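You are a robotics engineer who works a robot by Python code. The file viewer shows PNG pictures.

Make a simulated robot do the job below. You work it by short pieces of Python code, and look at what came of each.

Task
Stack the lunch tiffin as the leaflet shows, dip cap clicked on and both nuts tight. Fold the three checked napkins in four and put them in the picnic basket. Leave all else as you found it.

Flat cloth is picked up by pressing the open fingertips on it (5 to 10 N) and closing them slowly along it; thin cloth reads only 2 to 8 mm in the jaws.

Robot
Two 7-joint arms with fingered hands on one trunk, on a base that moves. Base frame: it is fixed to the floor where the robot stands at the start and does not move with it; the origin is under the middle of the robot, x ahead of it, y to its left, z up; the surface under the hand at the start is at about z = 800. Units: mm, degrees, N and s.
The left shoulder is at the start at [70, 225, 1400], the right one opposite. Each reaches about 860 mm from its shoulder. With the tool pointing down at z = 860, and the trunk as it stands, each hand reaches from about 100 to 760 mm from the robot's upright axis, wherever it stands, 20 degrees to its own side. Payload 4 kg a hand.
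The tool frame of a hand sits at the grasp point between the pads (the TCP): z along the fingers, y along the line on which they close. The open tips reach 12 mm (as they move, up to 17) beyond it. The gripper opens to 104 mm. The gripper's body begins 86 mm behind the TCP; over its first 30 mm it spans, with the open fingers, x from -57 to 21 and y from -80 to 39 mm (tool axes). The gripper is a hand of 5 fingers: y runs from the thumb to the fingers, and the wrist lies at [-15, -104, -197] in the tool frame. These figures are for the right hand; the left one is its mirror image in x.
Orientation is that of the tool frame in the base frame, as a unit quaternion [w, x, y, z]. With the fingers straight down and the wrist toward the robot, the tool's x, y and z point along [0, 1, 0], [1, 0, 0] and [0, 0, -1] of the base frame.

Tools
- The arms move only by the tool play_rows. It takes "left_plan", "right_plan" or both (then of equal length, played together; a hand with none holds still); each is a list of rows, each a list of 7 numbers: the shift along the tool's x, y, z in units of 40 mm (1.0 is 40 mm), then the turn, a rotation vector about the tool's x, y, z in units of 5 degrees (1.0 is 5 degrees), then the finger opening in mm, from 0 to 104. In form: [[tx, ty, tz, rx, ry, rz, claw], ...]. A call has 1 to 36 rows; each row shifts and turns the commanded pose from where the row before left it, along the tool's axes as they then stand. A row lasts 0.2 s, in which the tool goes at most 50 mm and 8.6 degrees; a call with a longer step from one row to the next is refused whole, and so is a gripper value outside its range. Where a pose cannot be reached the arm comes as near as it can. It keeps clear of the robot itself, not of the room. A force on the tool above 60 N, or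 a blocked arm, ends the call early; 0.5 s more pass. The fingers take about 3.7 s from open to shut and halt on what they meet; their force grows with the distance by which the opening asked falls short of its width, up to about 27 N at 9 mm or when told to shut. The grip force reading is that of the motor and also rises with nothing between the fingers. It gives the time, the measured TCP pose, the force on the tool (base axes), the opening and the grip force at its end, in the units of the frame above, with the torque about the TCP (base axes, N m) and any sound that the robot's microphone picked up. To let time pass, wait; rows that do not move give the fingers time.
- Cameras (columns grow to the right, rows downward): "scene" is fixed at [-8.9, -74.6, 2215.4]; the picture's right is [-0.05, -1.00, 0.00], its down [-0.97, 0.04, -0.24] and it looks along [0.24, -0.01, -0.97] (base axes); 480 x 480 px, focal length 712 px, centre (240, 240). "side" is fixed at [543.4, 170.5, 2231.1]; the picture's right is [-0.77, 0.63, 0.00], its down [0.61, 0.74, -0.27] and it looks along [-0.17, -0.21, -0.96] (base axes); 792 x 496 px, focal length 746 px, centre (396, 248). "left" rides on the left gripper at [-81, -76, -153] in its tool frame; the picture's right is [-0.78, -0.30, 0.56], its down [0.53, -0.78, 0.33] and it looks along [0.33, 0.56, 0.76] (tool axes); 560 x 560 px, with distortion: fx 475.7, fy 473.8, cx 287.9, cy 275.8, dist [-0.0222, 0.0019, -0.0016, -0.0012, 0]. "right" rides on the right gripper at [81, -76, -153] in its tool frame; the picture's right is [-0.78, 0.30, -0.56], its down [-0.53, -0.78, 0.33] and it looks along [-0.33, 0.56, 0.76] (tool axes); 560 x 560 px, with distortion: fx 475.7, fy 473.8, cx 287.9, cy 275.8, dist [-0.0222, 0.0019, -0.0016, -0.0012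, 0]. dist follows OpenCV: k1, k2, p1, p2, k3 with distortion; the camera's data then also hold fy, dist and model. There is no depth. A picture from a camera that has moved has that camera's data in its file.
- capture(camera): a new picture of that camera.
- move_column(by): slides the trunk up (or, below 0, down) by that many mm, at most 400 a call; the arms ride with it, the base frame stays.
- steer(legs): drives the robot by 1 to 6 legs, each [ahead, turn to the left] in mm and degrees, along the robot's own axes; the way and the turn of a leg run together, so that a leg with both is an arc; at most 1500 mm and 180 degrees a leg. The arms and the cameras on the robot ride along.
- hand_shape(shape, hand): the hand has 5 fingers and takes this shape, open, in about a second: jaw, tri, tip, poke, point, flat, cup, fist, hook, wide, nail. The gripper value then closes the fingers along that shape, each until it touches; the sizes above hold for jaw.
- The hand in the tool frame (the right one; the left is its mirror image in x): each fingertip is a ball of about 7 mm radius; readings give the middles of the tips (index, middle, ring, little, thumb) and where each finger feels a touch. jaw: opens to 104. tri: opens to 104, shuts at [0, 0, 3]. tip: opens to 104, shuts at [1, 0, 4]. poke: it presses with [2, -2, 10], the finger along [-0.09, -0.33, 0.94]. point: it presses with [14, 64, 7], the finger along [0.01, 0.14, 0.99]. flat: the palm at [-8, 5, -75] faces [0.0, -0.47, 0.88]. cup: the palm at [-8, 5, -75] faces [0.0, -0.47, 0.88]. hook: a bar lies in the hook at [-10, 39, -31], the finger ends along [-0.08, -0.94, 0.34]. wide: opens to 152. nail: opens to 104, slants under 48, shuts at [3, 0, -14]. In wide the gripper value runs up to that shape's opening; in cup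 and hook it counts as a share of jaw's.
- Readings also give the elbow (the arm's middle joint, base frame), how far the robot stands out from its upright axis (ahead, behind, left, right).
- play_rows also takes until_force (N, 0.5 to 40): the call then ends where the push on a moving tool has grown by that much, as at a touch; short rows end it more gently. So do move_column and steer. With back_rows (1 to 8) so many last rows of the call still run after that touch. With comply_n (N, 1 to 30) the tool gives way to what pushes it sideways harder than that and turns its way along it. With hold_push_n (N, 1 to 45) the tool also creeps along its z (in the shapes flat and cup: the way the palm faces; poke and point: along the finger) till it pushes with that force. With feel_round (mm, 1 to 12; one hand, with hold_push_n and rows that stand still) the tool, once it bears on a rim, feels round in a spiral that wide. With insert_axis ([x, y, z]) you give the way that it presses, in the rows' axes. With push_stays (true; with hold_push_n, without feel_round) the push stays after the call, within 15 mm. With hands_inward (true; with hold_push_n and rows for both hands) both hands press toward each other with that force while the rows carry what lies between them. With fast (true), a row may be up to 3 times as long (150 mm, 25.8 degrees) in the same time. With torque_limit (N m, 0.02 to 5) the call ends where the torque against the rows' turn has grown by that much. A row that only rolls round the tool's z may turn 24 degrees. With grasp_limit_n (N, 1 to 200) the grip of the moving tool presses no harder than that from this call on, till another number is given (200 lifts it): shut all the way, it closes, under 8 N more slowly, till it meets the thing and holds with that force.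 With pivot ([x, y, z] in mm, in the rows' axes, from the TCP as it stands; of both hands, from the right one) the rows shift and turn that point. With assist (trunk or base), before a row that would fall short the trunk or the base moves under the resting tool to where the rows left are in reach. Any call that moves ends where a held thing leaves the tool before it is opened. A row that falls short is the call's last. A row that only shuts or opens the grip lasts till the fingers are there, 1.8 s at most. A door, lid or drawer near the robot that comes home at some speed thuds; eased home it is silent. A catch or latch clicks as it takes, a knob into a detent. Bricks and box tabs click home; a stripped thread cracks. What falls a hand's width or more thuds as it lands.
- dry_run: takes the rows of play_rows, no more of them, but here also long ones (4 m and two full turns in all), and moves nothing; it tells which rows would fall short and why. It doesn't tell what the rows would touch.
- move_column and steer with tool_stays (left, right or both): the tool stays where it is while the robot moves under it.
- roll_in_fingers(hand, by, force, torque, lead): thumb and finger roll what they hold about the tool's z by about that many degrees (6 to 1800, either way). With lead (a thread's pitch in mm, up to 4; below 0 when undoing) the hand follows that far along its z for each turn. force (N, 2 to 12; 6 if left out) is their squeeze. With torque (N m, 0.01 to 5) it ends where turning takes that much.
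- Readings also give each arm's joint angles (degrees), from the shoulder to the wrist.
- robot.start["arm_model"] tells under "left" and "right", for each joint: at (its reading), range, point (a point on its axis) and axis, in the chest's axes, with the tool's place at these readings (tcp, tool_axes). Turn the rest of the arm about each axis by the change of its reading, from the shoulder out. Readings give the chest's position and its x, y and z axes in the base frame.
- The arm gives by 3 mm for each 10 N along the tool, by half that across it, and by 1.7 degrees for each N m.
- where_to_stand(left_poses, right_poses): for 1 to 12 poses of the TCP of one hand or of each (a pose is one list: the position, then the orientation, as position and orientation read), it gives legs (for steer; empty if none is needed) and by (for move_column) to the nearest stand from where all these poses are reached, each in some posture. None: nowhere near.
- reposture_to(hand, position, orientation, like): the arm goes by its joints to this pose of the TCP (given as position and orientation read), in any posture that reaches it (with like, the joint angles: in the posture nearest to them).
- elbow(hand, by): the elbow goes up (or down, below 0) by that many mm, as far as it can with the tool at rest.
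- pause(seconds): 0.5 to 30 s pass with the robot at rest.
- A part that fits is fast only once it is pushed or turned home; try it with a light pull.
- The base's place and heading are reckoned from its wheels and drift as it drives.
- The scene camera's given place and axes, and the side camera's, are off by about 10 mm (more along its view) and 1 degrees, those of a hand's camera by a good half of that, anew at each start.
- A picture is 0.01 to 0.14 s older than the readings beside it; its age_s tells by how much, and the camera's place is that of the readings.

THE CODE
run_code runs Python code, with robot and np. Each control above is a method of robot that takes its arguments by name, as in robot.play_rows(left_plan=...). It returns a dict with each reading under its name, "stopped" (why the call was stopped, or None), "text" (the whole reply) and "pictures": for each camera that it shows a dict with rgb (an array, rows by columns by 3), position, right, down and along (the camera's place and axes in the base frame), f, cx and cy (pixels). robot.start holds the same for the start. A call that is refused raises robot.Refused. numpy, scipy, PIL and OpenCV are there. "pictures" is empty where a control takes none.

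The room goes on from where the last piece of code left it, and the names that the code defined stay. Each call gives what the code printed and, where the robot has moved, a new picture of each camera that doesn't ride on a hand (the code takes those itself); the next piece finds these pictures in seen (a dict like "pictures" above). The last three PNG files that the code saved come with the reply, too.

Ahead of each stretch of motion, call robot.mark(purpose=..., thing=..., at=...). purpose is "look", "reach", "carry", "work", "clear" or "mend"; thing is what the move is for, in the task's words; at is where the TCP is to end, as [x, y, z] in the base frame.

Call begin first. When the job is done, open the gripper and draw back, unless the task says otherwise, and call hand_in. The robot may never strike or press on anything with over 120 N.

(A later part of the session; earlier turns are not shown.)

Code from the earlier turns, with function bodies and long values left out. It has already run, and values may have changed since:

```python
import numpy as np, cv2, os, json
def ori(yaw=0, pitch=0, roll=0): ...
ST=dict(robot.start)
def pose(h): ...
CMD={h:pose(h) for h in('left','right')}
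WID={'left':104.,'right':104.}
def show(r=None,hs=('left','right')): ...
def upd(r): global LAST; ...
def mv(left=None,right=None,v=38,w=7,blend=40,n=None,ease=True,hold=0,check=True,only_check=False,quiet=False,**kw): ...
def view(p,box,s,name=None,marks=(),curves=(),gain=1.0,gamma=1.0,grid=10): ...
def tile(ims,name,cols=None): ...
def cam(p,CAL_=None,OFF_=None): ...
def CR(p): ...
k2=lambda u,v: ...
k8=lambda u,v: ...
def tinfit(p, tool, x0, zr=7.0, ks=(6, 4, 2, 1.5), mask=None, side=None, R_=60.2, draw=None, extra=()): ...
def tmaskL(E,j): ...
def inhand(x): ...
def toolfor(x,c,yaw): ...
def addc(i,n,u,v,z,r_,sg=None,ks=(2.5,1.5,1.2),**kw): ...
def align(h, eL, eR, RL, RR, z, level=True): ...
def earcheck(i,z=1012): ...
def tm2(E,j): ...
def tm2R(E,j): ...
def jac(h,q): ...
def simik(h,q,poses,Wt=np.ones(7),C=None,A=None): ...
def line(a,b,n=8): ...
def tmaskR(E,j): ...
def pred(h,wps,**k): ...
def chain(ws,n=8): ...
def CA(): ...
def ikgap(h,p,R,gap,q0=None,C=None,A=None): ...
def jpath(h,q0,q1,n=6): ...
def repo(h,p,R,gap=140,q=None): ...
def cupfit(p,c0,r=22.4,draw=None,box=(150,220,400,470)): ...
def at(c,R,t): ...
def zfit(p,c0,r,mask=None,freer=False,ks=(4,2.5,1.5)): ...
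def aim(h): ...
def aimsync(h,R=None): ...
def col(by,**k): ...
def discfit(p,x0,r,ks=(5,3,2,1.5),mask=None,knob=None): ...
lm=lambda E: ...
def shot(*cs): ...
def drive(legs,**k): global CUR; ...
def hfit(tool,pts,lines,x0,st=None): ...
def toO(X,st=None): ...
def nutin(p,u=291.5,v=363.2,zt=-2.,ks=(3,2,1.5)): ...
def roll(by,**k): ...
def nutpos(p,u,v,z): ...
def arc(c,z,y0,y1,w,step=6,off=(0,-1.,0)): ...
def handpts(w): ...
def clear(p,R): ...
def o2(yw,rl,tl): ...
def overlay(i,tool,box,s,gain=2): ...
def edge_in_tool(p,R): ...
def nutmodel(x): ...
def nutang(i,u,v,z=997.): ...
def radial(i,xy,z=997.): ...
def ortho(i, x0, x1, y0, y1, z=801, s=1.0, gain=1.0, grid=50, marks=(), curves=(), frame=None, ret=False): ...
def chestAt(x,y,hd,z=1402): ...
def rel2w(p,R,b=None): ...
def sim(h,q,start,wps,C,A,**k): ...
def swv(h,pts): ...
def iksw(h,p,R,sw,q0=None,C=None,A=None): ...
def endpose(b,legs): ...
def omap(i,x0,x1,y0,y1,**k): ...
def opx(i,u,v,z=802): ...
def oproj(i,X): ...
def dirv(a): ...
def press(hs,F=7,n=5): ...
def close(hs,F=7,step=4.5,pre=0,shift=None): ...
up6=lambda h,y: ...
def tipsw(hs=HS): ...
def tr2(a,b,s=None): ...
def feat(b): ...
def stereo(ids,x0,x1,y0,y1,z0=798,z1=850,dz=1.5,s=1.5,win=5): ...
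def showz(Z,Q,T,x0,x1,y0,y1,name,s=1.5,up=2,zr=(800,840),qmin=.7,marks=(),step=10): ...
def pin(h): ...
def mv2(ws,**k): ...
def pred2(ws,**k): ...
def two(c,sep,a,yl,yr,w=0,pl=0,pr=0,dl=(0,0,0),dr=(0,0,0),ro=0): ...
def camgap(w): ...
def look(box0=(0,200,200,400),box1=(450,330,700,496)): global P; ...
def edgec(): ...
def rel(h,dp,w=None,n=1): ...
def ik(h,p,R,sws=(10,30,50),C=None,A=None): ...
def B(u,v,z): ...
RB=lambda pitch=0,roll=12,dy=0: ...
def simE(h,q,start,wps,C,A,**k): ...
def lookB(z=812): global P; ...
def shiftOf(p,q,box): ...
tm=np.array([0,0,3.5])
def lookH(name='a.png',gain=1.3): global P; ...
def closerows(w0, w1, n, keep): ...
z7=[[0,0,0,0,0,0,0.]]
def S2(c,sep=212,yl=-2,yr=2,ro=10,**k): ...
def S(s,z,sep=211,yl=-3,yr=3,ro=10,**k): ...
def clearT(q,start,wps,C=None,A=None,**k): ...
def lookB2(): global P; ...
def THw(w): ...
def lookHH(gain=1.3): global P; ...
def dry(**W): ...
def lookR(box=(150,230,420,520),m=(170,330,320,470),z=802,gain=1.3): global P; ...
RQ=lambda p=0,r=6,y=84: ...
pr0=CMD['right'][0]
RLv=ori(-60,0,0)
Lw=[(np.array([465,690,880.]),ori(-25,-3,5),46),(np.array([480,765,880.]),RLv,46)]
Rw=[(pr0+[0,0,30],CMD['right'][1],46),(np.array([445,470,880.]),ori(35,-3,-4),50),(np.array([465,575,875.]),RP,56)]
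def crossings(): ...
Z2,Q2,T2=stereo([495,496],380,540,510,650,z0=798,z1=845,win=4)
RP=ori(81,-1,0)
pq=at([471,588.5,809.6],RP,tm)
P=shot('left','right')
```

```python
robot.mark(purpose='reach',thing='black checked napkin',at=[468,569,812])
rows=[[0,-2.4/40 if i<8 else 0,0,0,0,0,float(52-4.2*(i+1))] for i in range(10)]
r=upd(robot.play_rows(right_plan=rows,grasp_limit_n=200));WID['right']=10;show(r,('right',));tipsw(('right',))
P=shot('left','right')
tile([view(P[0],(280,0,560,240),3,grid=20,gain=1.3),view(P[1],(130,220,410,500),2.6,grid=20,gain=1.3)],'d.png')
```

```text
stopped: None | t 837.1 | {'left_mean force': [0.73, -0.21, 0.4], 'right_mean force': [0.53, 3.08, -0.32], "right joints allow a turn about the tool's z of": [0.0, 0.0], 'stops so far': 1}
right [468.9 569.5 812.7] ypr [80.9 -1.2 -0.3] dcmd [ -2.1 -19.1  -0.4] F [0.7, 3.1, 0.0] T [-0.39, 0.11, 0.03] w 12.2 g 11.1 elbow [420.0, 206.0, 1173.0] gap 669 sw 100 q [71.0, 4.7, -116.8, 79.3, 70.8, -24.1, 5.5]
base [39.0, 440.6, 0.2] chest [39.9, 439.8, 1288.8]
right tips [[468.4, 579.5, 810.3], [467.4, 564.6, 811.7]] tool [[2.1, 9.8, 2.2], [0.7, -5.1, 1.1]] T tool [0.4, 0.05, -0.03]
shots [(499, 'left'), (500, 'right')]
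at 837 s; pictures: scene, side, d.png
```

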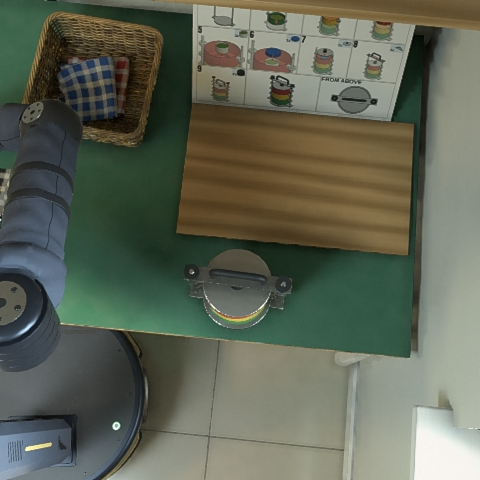

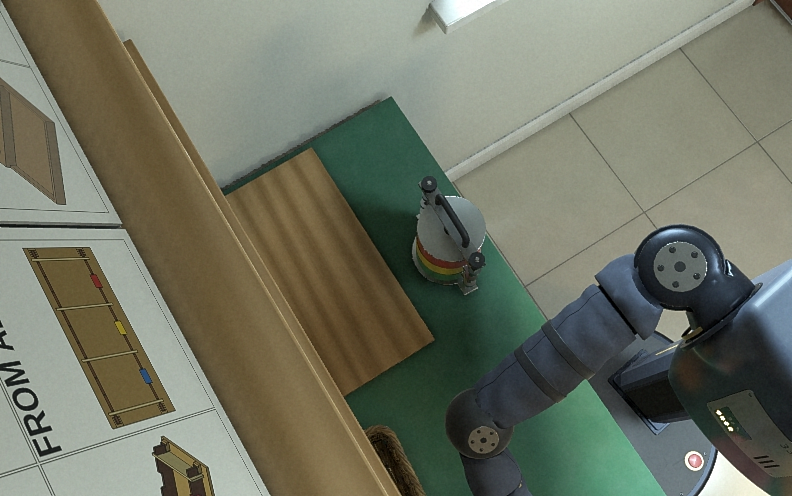

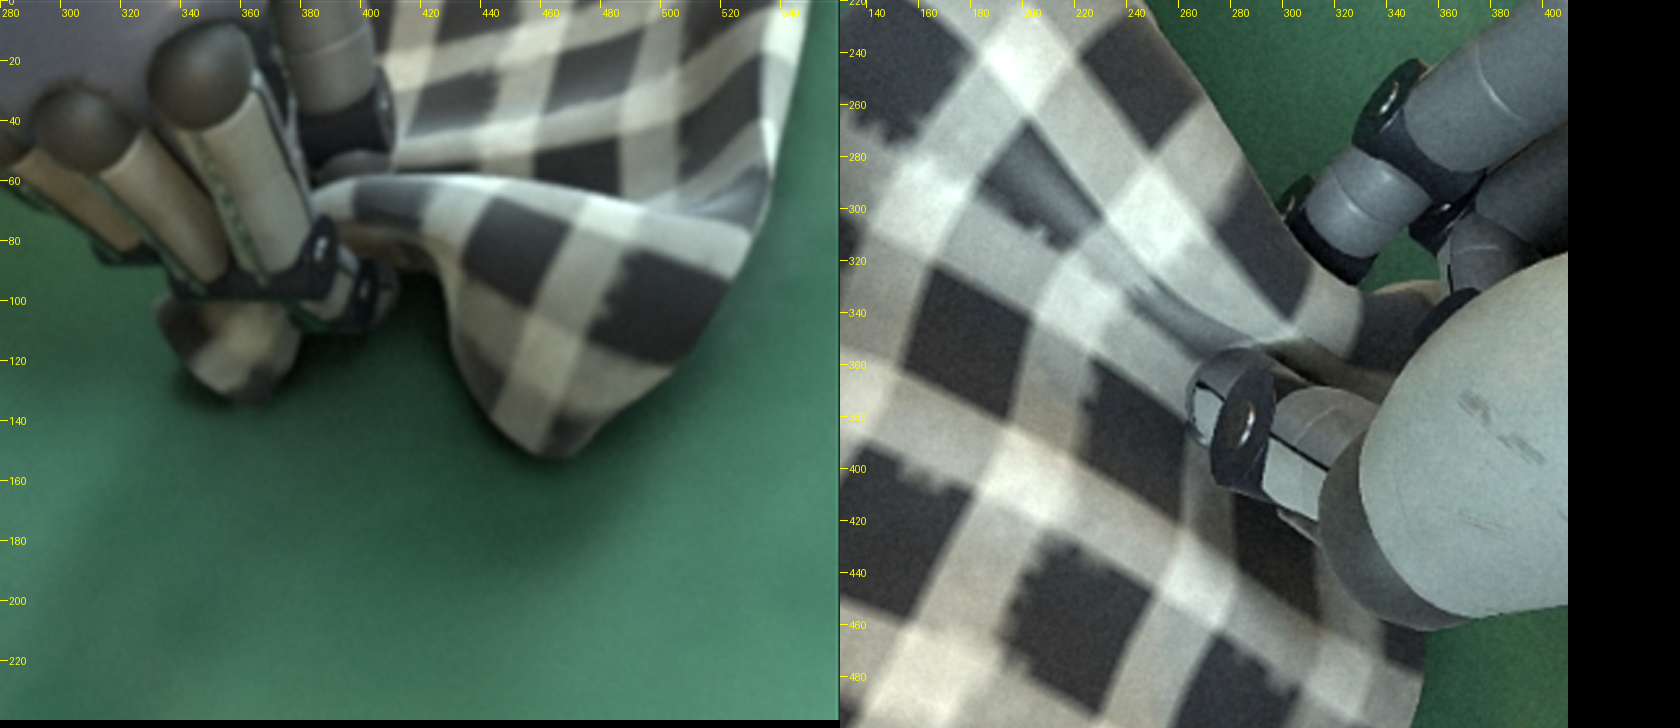

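```python
r=upd(robot.play_rows(right_plan=z7*2,grasp_limit_n=7));WID['right']=0
r=upd(robot.play_rows(right_plan=z7*2,grasp_limit_n=14));show(r,('right',))
aimsync('right')
p0,R0=CMD['right']
robot.mark(purpose='carry',thing='black checked napkin',at=(p0+[0,-5,70]).tolist())
r=mv(right=[(p0+[0,-5,70],R0,0)],v=10,hold=2)
P=shot('left','right','scene')
tile([view(P[0],(260,0,560,240),2.7,grid=20,gain=1.4),view(P[1],(0,200,380,560),1.8,grid=20,gain=1.3)],'d.png')
tile([view(P[2],(0,130,60,240),6,grid=10,gain=1.3),view(cam(487),(0,130,60,240),6,grid=10,gain=1.3)],'e.png')
```

```text
stopped: None | t 839.7 | {'left_mean force': [0.74, -0.23, 0.43], 'right_mean force': [0.72, 2.91, -0.63], "right joints allow a turn about the tool's z of": [0.0, 0.0], 'stops so far': 1}
right [468.9 569.4 812.6] ypr [80.9 -1.3 -0.2] dcmd [ -2.1 -19.2  -0.5] F [0.8, 2.7, -0.5] T [-0.39, 0.1, 0.03] w 5.5 g 14.1 elbow [420.0, 206.0, 1173.0] gap 669 sw 100 q [71.0, 4.7, -116.8, 79.3, 70.8, -24.1, 5.5]
base [39.0, 440.6, 0.2] chest [40.0, 439.7, 1288.8]
stopped: None | t 842.0 | {'left_mean force': [0.7, -0.08, 0.16], 'right_mean force': [0.53, 1.02, -1.46], "right joints allow a turn about the tool's z of": [130.0, 0.0], 'stops so far': 1}
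right [469.4 564.2 882.6] ypr [80.9 -1.2 -0.3] dcmd [ 0.3 -0.2 -0.8] F [1.0, 1.2, -1.1] T [-0.11, 0.2, 0.13] w 5.5 g 14.1 elbow [432.0, 185.0, 1217.0] gap 650 sw 101 q [78.8, 8.5, -113.7, 89.7, 71.7, -29.6, 10.0]
base [39.0, 440.6, 0.2] chest [40.1, 439.7, 1288.1]
shots [(501, 'left'), (502, 'right'), (503, 'scene')]
at 842 s; pictures: scene, side, d.png, e.png
```

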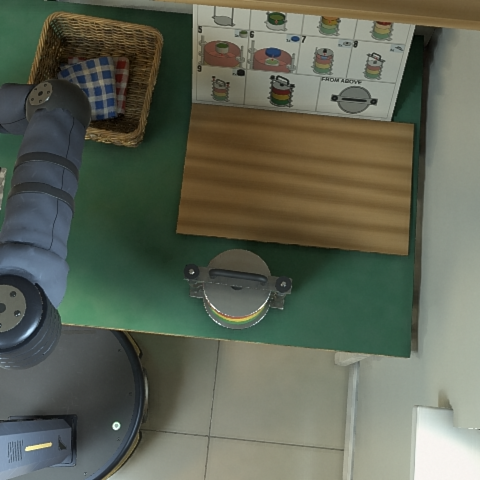

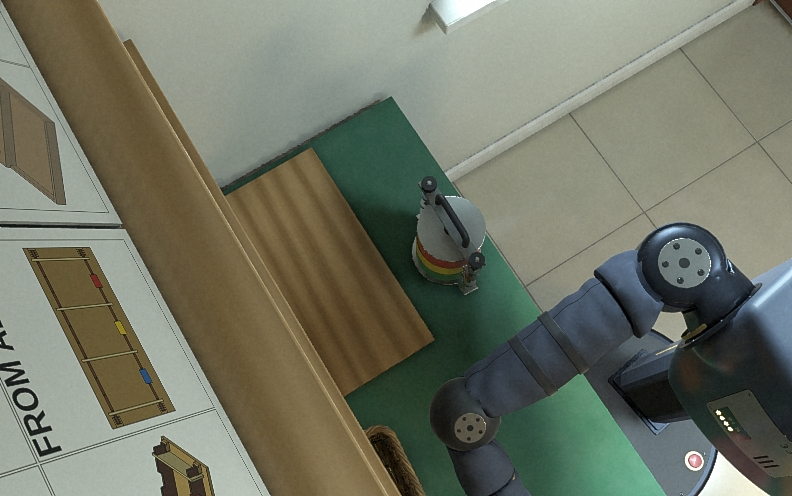

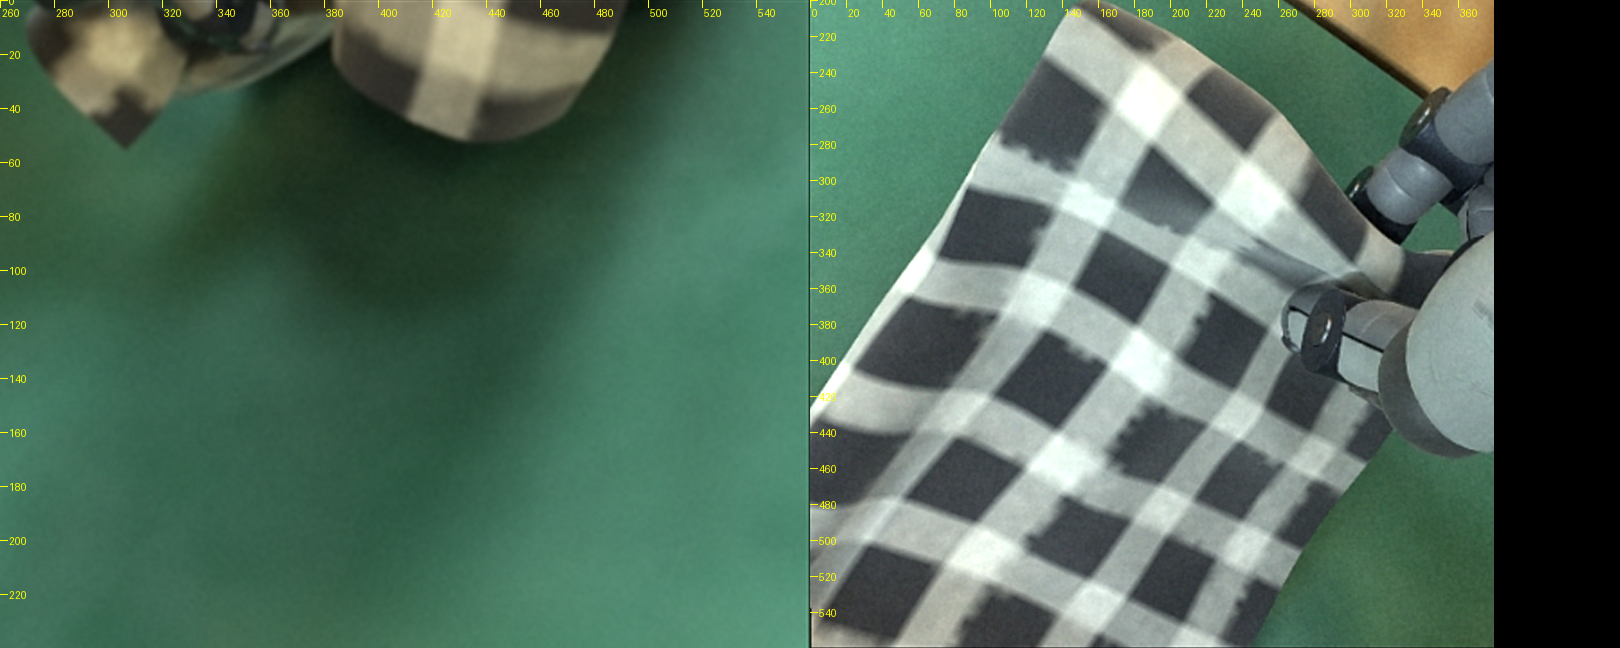

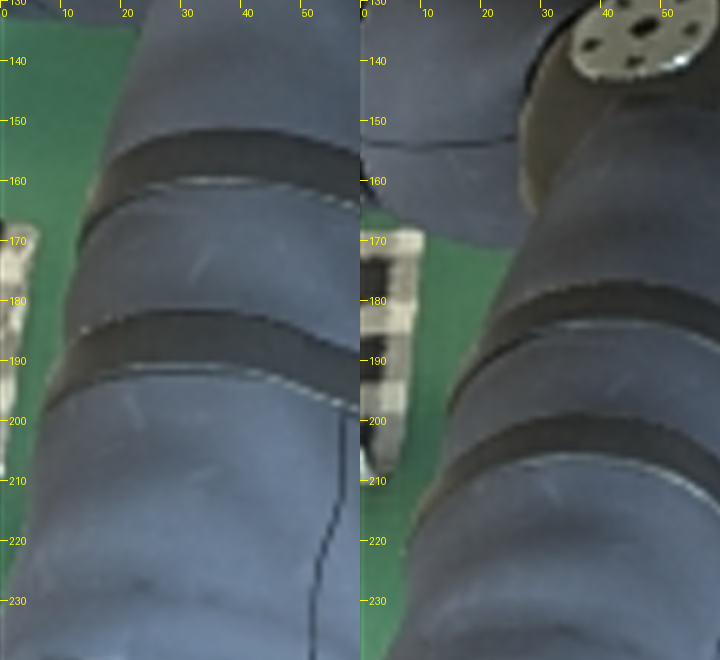

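```python
robot.mark(purpose='look',thing='black checked napkin',at=[490,775,870])
r=mv(left=[(np.array([490,775,870.]),ori(-68,26,0),46)],v=15,w=5)
p=shot('left');p=p[0] if isinstance(p,list) else p
tile([view(p,(180,0,560,380),2.4,grid=20,gain=1.5)],'d.png')
```

```text
stopped: None | t 844.2 | {"left joints allow a turn about the tool's z of": [110.0, -70.0], 'stops so far': 1}
left [489.2 775.1 869.2] ypr [-67.9  25.7   0.2] dcmd [-0.8  0.1 -0.8] F [-1.6, -0.4, 2.2] T [0.26, -0.18, 0.23] w 46.2 g 0.1 elbow [160.0, 958.0, 1144.0] gap 1380 sw 92 q [14.0, 64.7, -39.1, 79.3, 141.5, -54.9, -103.5]
base [39.0, 440.6, 0.2] chest [39.9, 439.8, 1288.1]
shots [(504, 'left')]
at 844 s; pictures: scene, side, d.png
```

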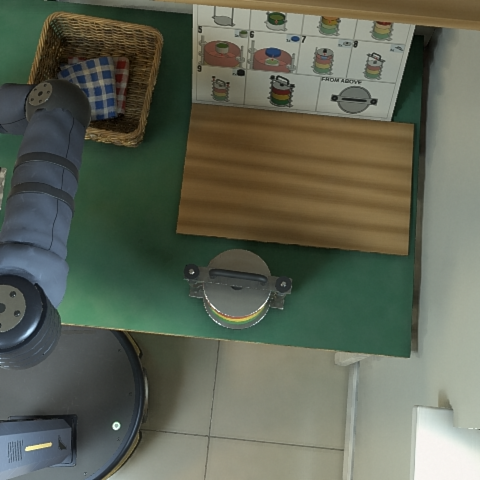

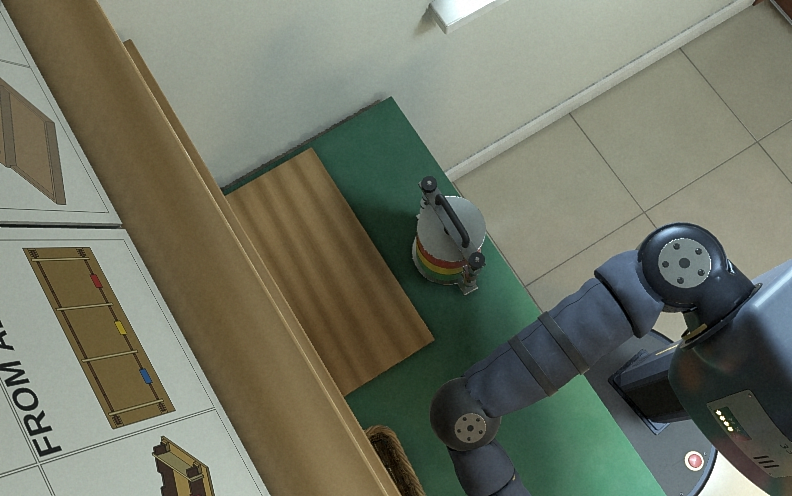

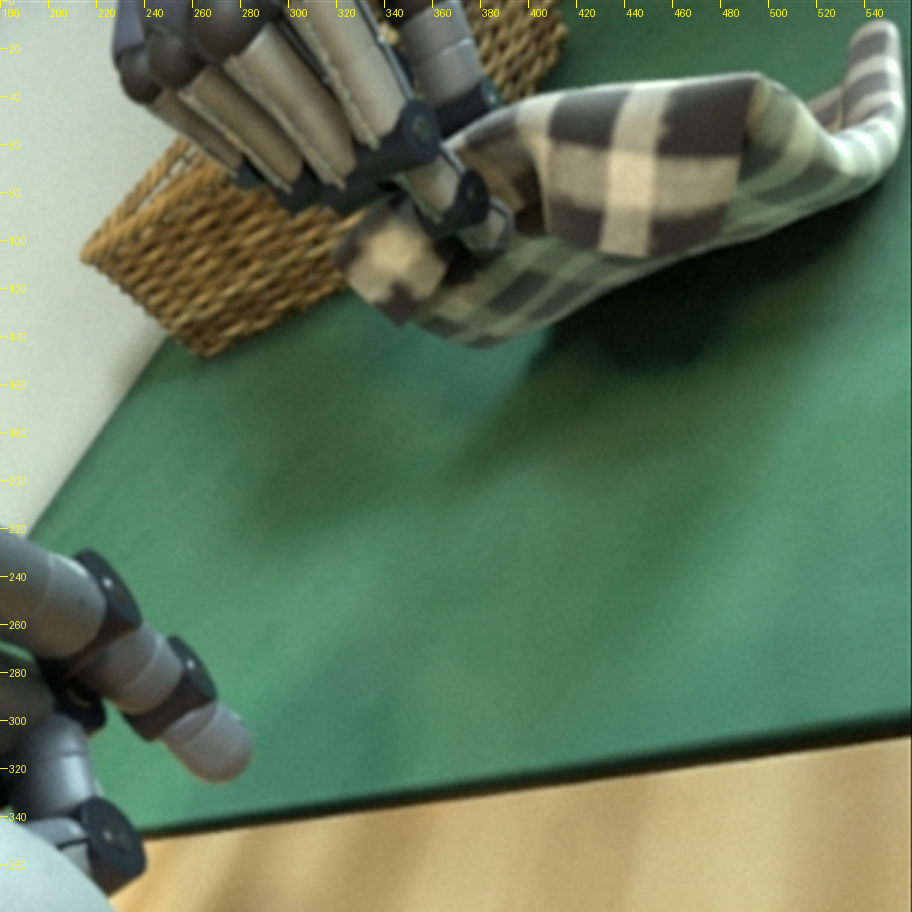

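```python
p0,R0=CMD['right'];U=22
W2=[(p0+[3,-45,70],ori(80,-4,3),0),(np.array([485,470,1020.]),RB(-8,4),0),(np.array([600,450,1034.]),RB(-14,4),0),(B(U,225,1030),RB(-18,4),0)]
robot.mark(purpose='carry',thing='black checked napkin',at=B(U,225,1030).tolist())
r=mv(right=W2,v=18,blend=40,hold=4)
P=shot('scene','right','left')
tile([view(P[1],(0,150,410,560),2,grid=20,gain=1.3),view(P[2],(100,0,560,300),2,grid=20,gain=1.4)],'d.png')
```

```text
stopped: None | t 849.9 | {'left_mean force': [-1.76, -0.22, 1.47], 'right_mean force': [-0.37, 1.32, -0.41], "right joints allow a turn about the tool's z of": [130.0, -10.0], 'stops so far': 1}
right [ 709.8  410.3 1028.4] ypr [ 78.5 -17.8   3.8] dcmd [-0.6 -0.8 -1.6] F [-0.4, 1.2, -0.4] T [-0.14, -0.13, -0.03] w 5.5 g 13.8 elbow [441.0, 206.0, 1282.0] gap 672 sw 98 q [89.3, 5.1, -99.1, 41.2, 107.6, -67.0, -46.1]
base [39.0, 440.6, 0.2] chest [40.2, 439.9, 1289.0]
shots [(505, 'scene'), (506, 'right'), (507, 'left')]
at 850 s; pictures: scene, side, d.png
```

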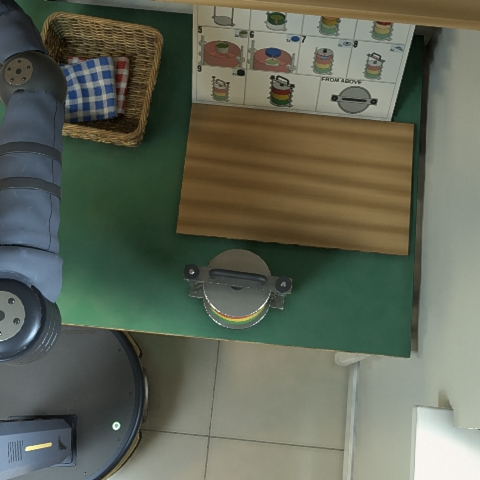

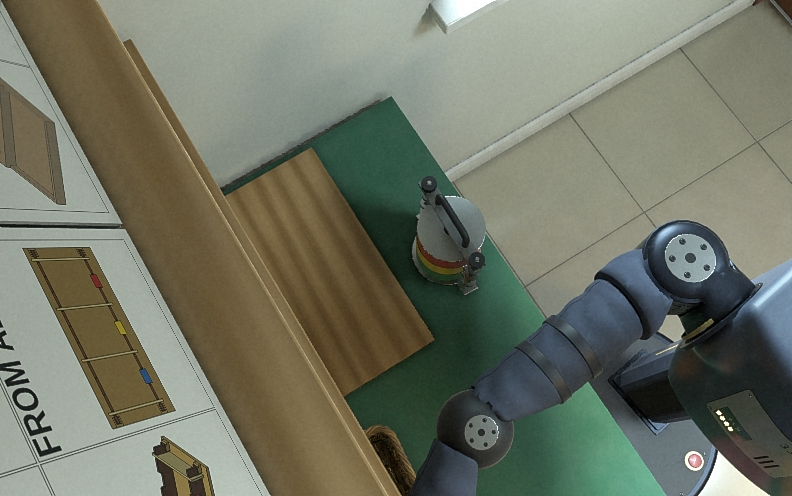

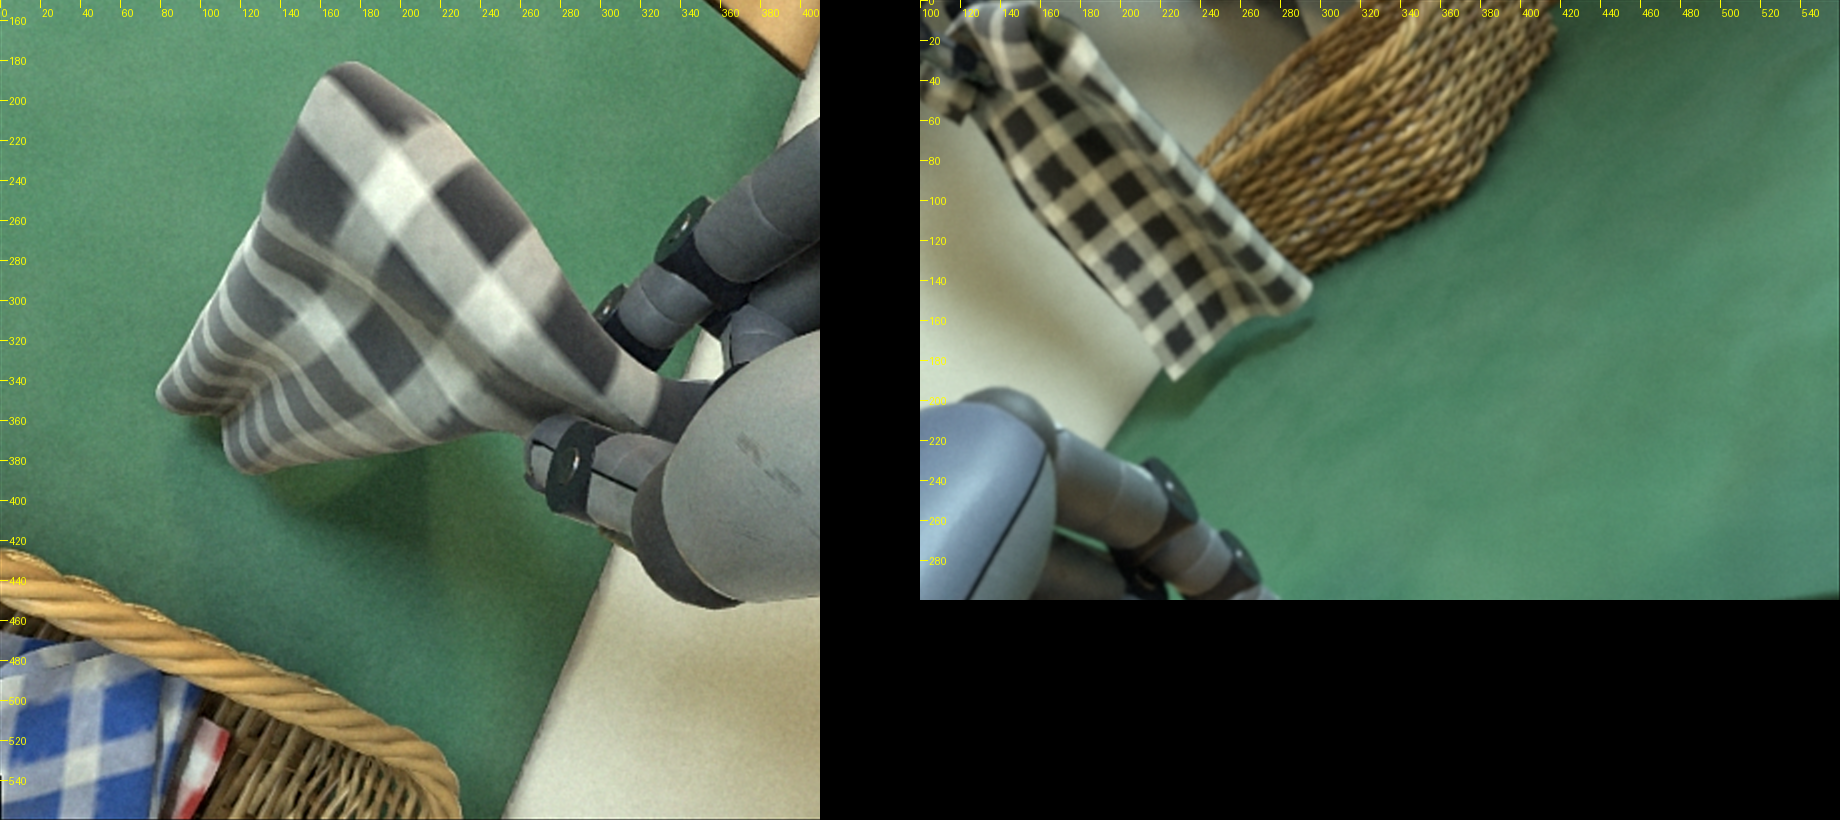

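```python
W7=[(B(U,110,990),RB(-18,4),0),(B(U,15,926),RB(-10,4),0)]
robot.mark(purpose='carry',thing='black checked napkin',at=B(U,15,926).tolist())
r=mv(right=W7,v=14,w=3,blend=40,hold=2)
P=shot('scene','right','left')
tile([view(P[0],(0,0,150,150),5,grid=20,gain=1.2),view(P[1],(0,0,560,560),1.35,grid=50,gain=1.2),view(P[2],(180,0,420,200),2.2,grid=20,gain=1.4)],'d.png')
```

```text
stopped: None | t 854.5 | {'left_mean force': [-1.9, -0.76, 1.87], 'right_mean force': [0.0, 1.93, -1.46], "right joints allow a turn about the tool's z of": [30.0, -40.0], 'stops so far': 1}
right [668.1 204.2 923.1] ypr [78.2 -9.9  3.9] dcmd [-0.4 -1.1 -2.9] F [-0.5, 2.3, -1.4] T [-0.34, -0.07, -0.01] w 5.5 g 14.1 elbow [378.0, 30.0, 1230.0] gap 489 sw 98 q [78.0, 37.7, -97.6, 61.6, 112.4, -54.8, -65.0]
base [39.0, 440.6, 0.2] chest [40.1, 439.8, 1289.5]
shots [(508, 'scene'), (509, 'right'), (510, 'left')]
at 855 s; pictures: scene, side
```

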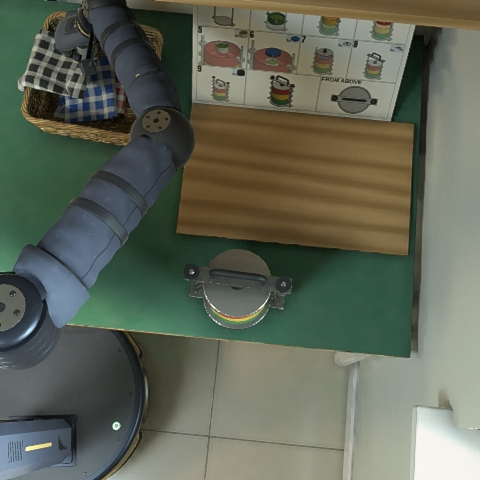

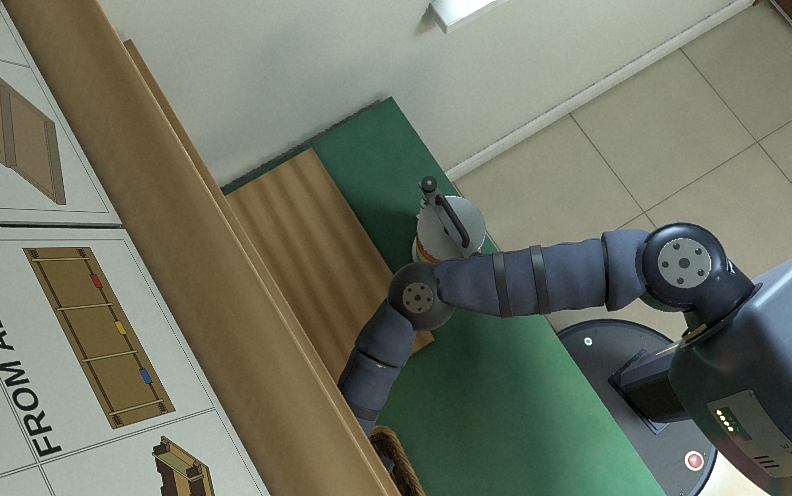

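```python
tile([view(P[0],(0,10,120,130),6.5,grid=20,gain=1.3),view(P[2],(190,0,390,190),4,grid=20,gain=1.4)],'e.png')
```

```text
at 855 s; pictures: e.png
```

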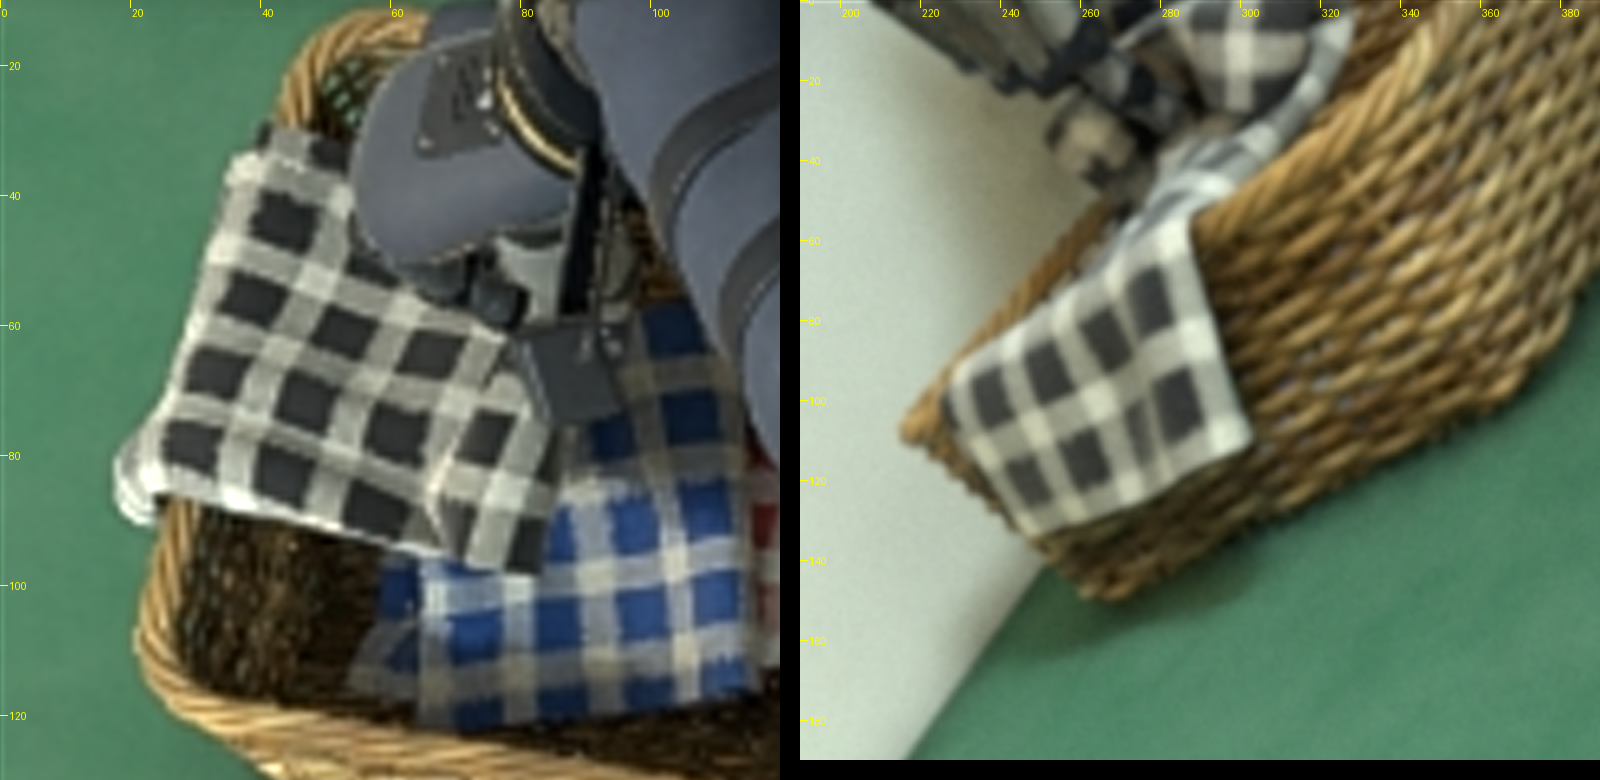

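```python
lookB(830)
p=shot('left'); 
tile([view(p,(0,0,560,560),1.5,grid=50)],'c.png')
print(pose('right'), ST['right_fingertips'])
```

```text
shots [(511, 'scene'), (512, 'right')]
shots [(513, 'left')]
(array([668.1, 204.2, 923.1]), array([[-1. ,  0.2,  0. ],
       [ 0.2,  1. , -0.2],
       [-0.1, -0.2, -1. ]])) [[1.3, 8.5, 2.9], [-8.2, -2.5, -58.9], [-25.4, -3.7, -65.9], [-36.5, -6.4, -69.7], [0.0, -6.3, 2.7]]
at 855 s; pictures: a.png, b.png, c.png
```

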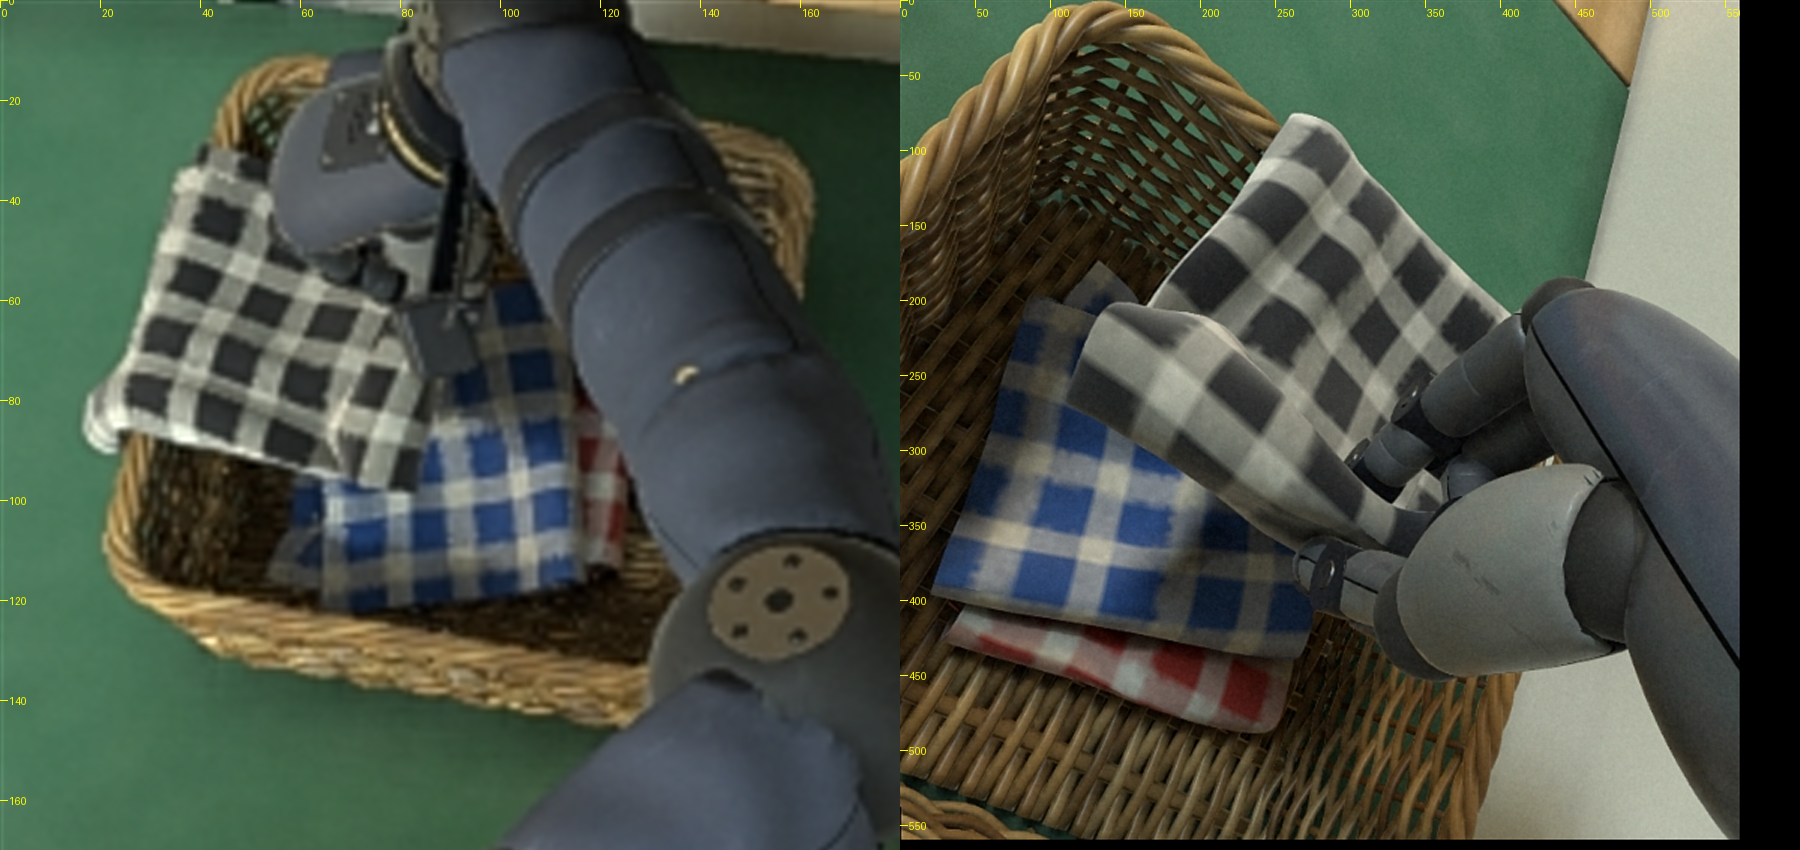

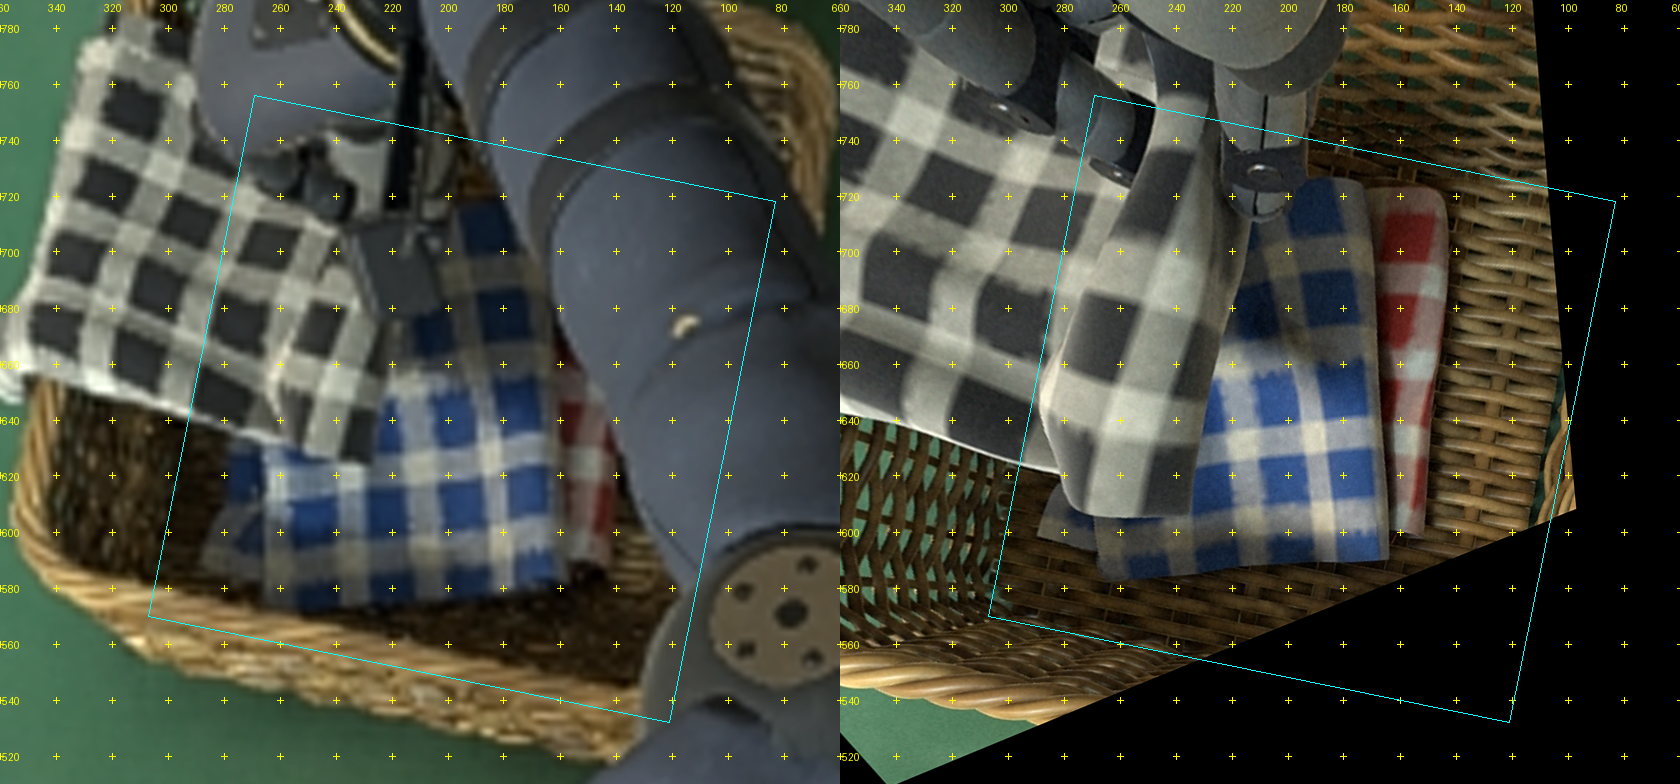

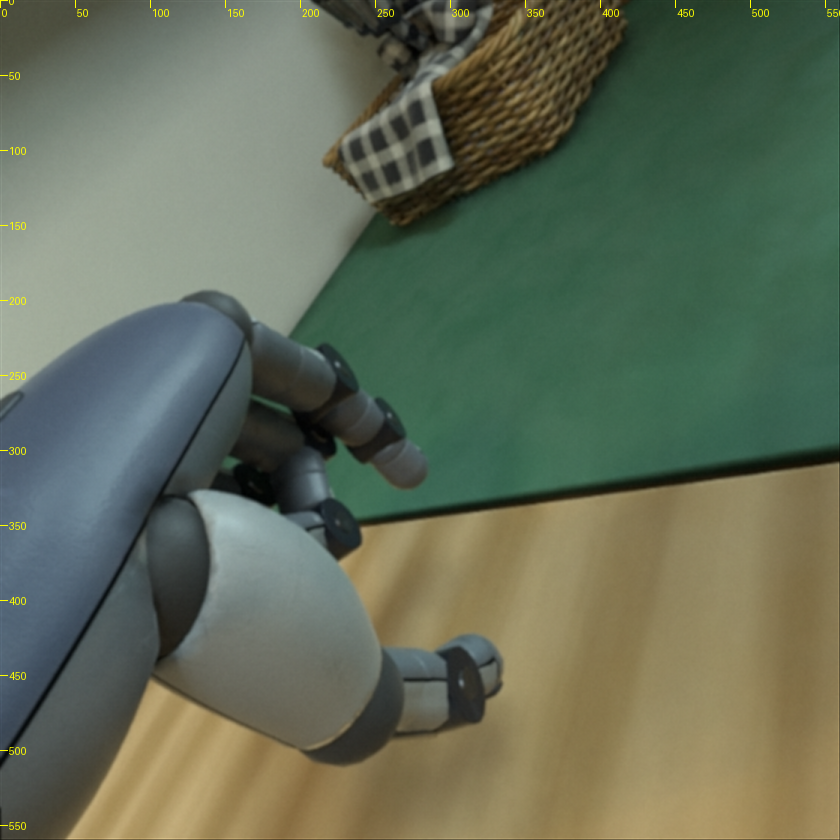

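```python
aimsync('right')
tg=B(24,-62,926)
robot.mark(purpose='carry',thing='black checked napkin',at=tg.round().tolist())
r=mv(right=[(tg,RB(-6,4),0)],v=9,hold=3)
lookB(830)
p=shot('left'); 
tile([view(p,(160,0,460,200),4,grid=50)],'c.png')
```

```text
stopped: None | t 857.5 | {'left_mean force': [-1.91, -0.74, 1.87], 'right_mean force': [1.57, 1.91, -1.7], "right joints allow a turn about the tool's z of": [40.0, -40.0], 'stops so far': 1}
right [655.  129.1 924.9] ypr [78.5 -6.3  3.9] dcmd [-0.2 -0.4 -1.1] F [1.6, 2.0, -1.7] T [-0.14, 0.22, 0.04] w 5.5 g 13.9 elbow [348.0, -6.0, 1226.0] gap 450 sw 98 q [75.4, 45.7, -93.7, 59.4, 118.7, -58.8, -77.9]
base [39.0, 440.6, 0.2] chest [40.1, 439.7, 1288.5]
shots [(514, 'scene'), (515, 'right')]
shots [(516, 'left')]
at 858 s; pictures: scene, side, a.png, b.png, c.png
```

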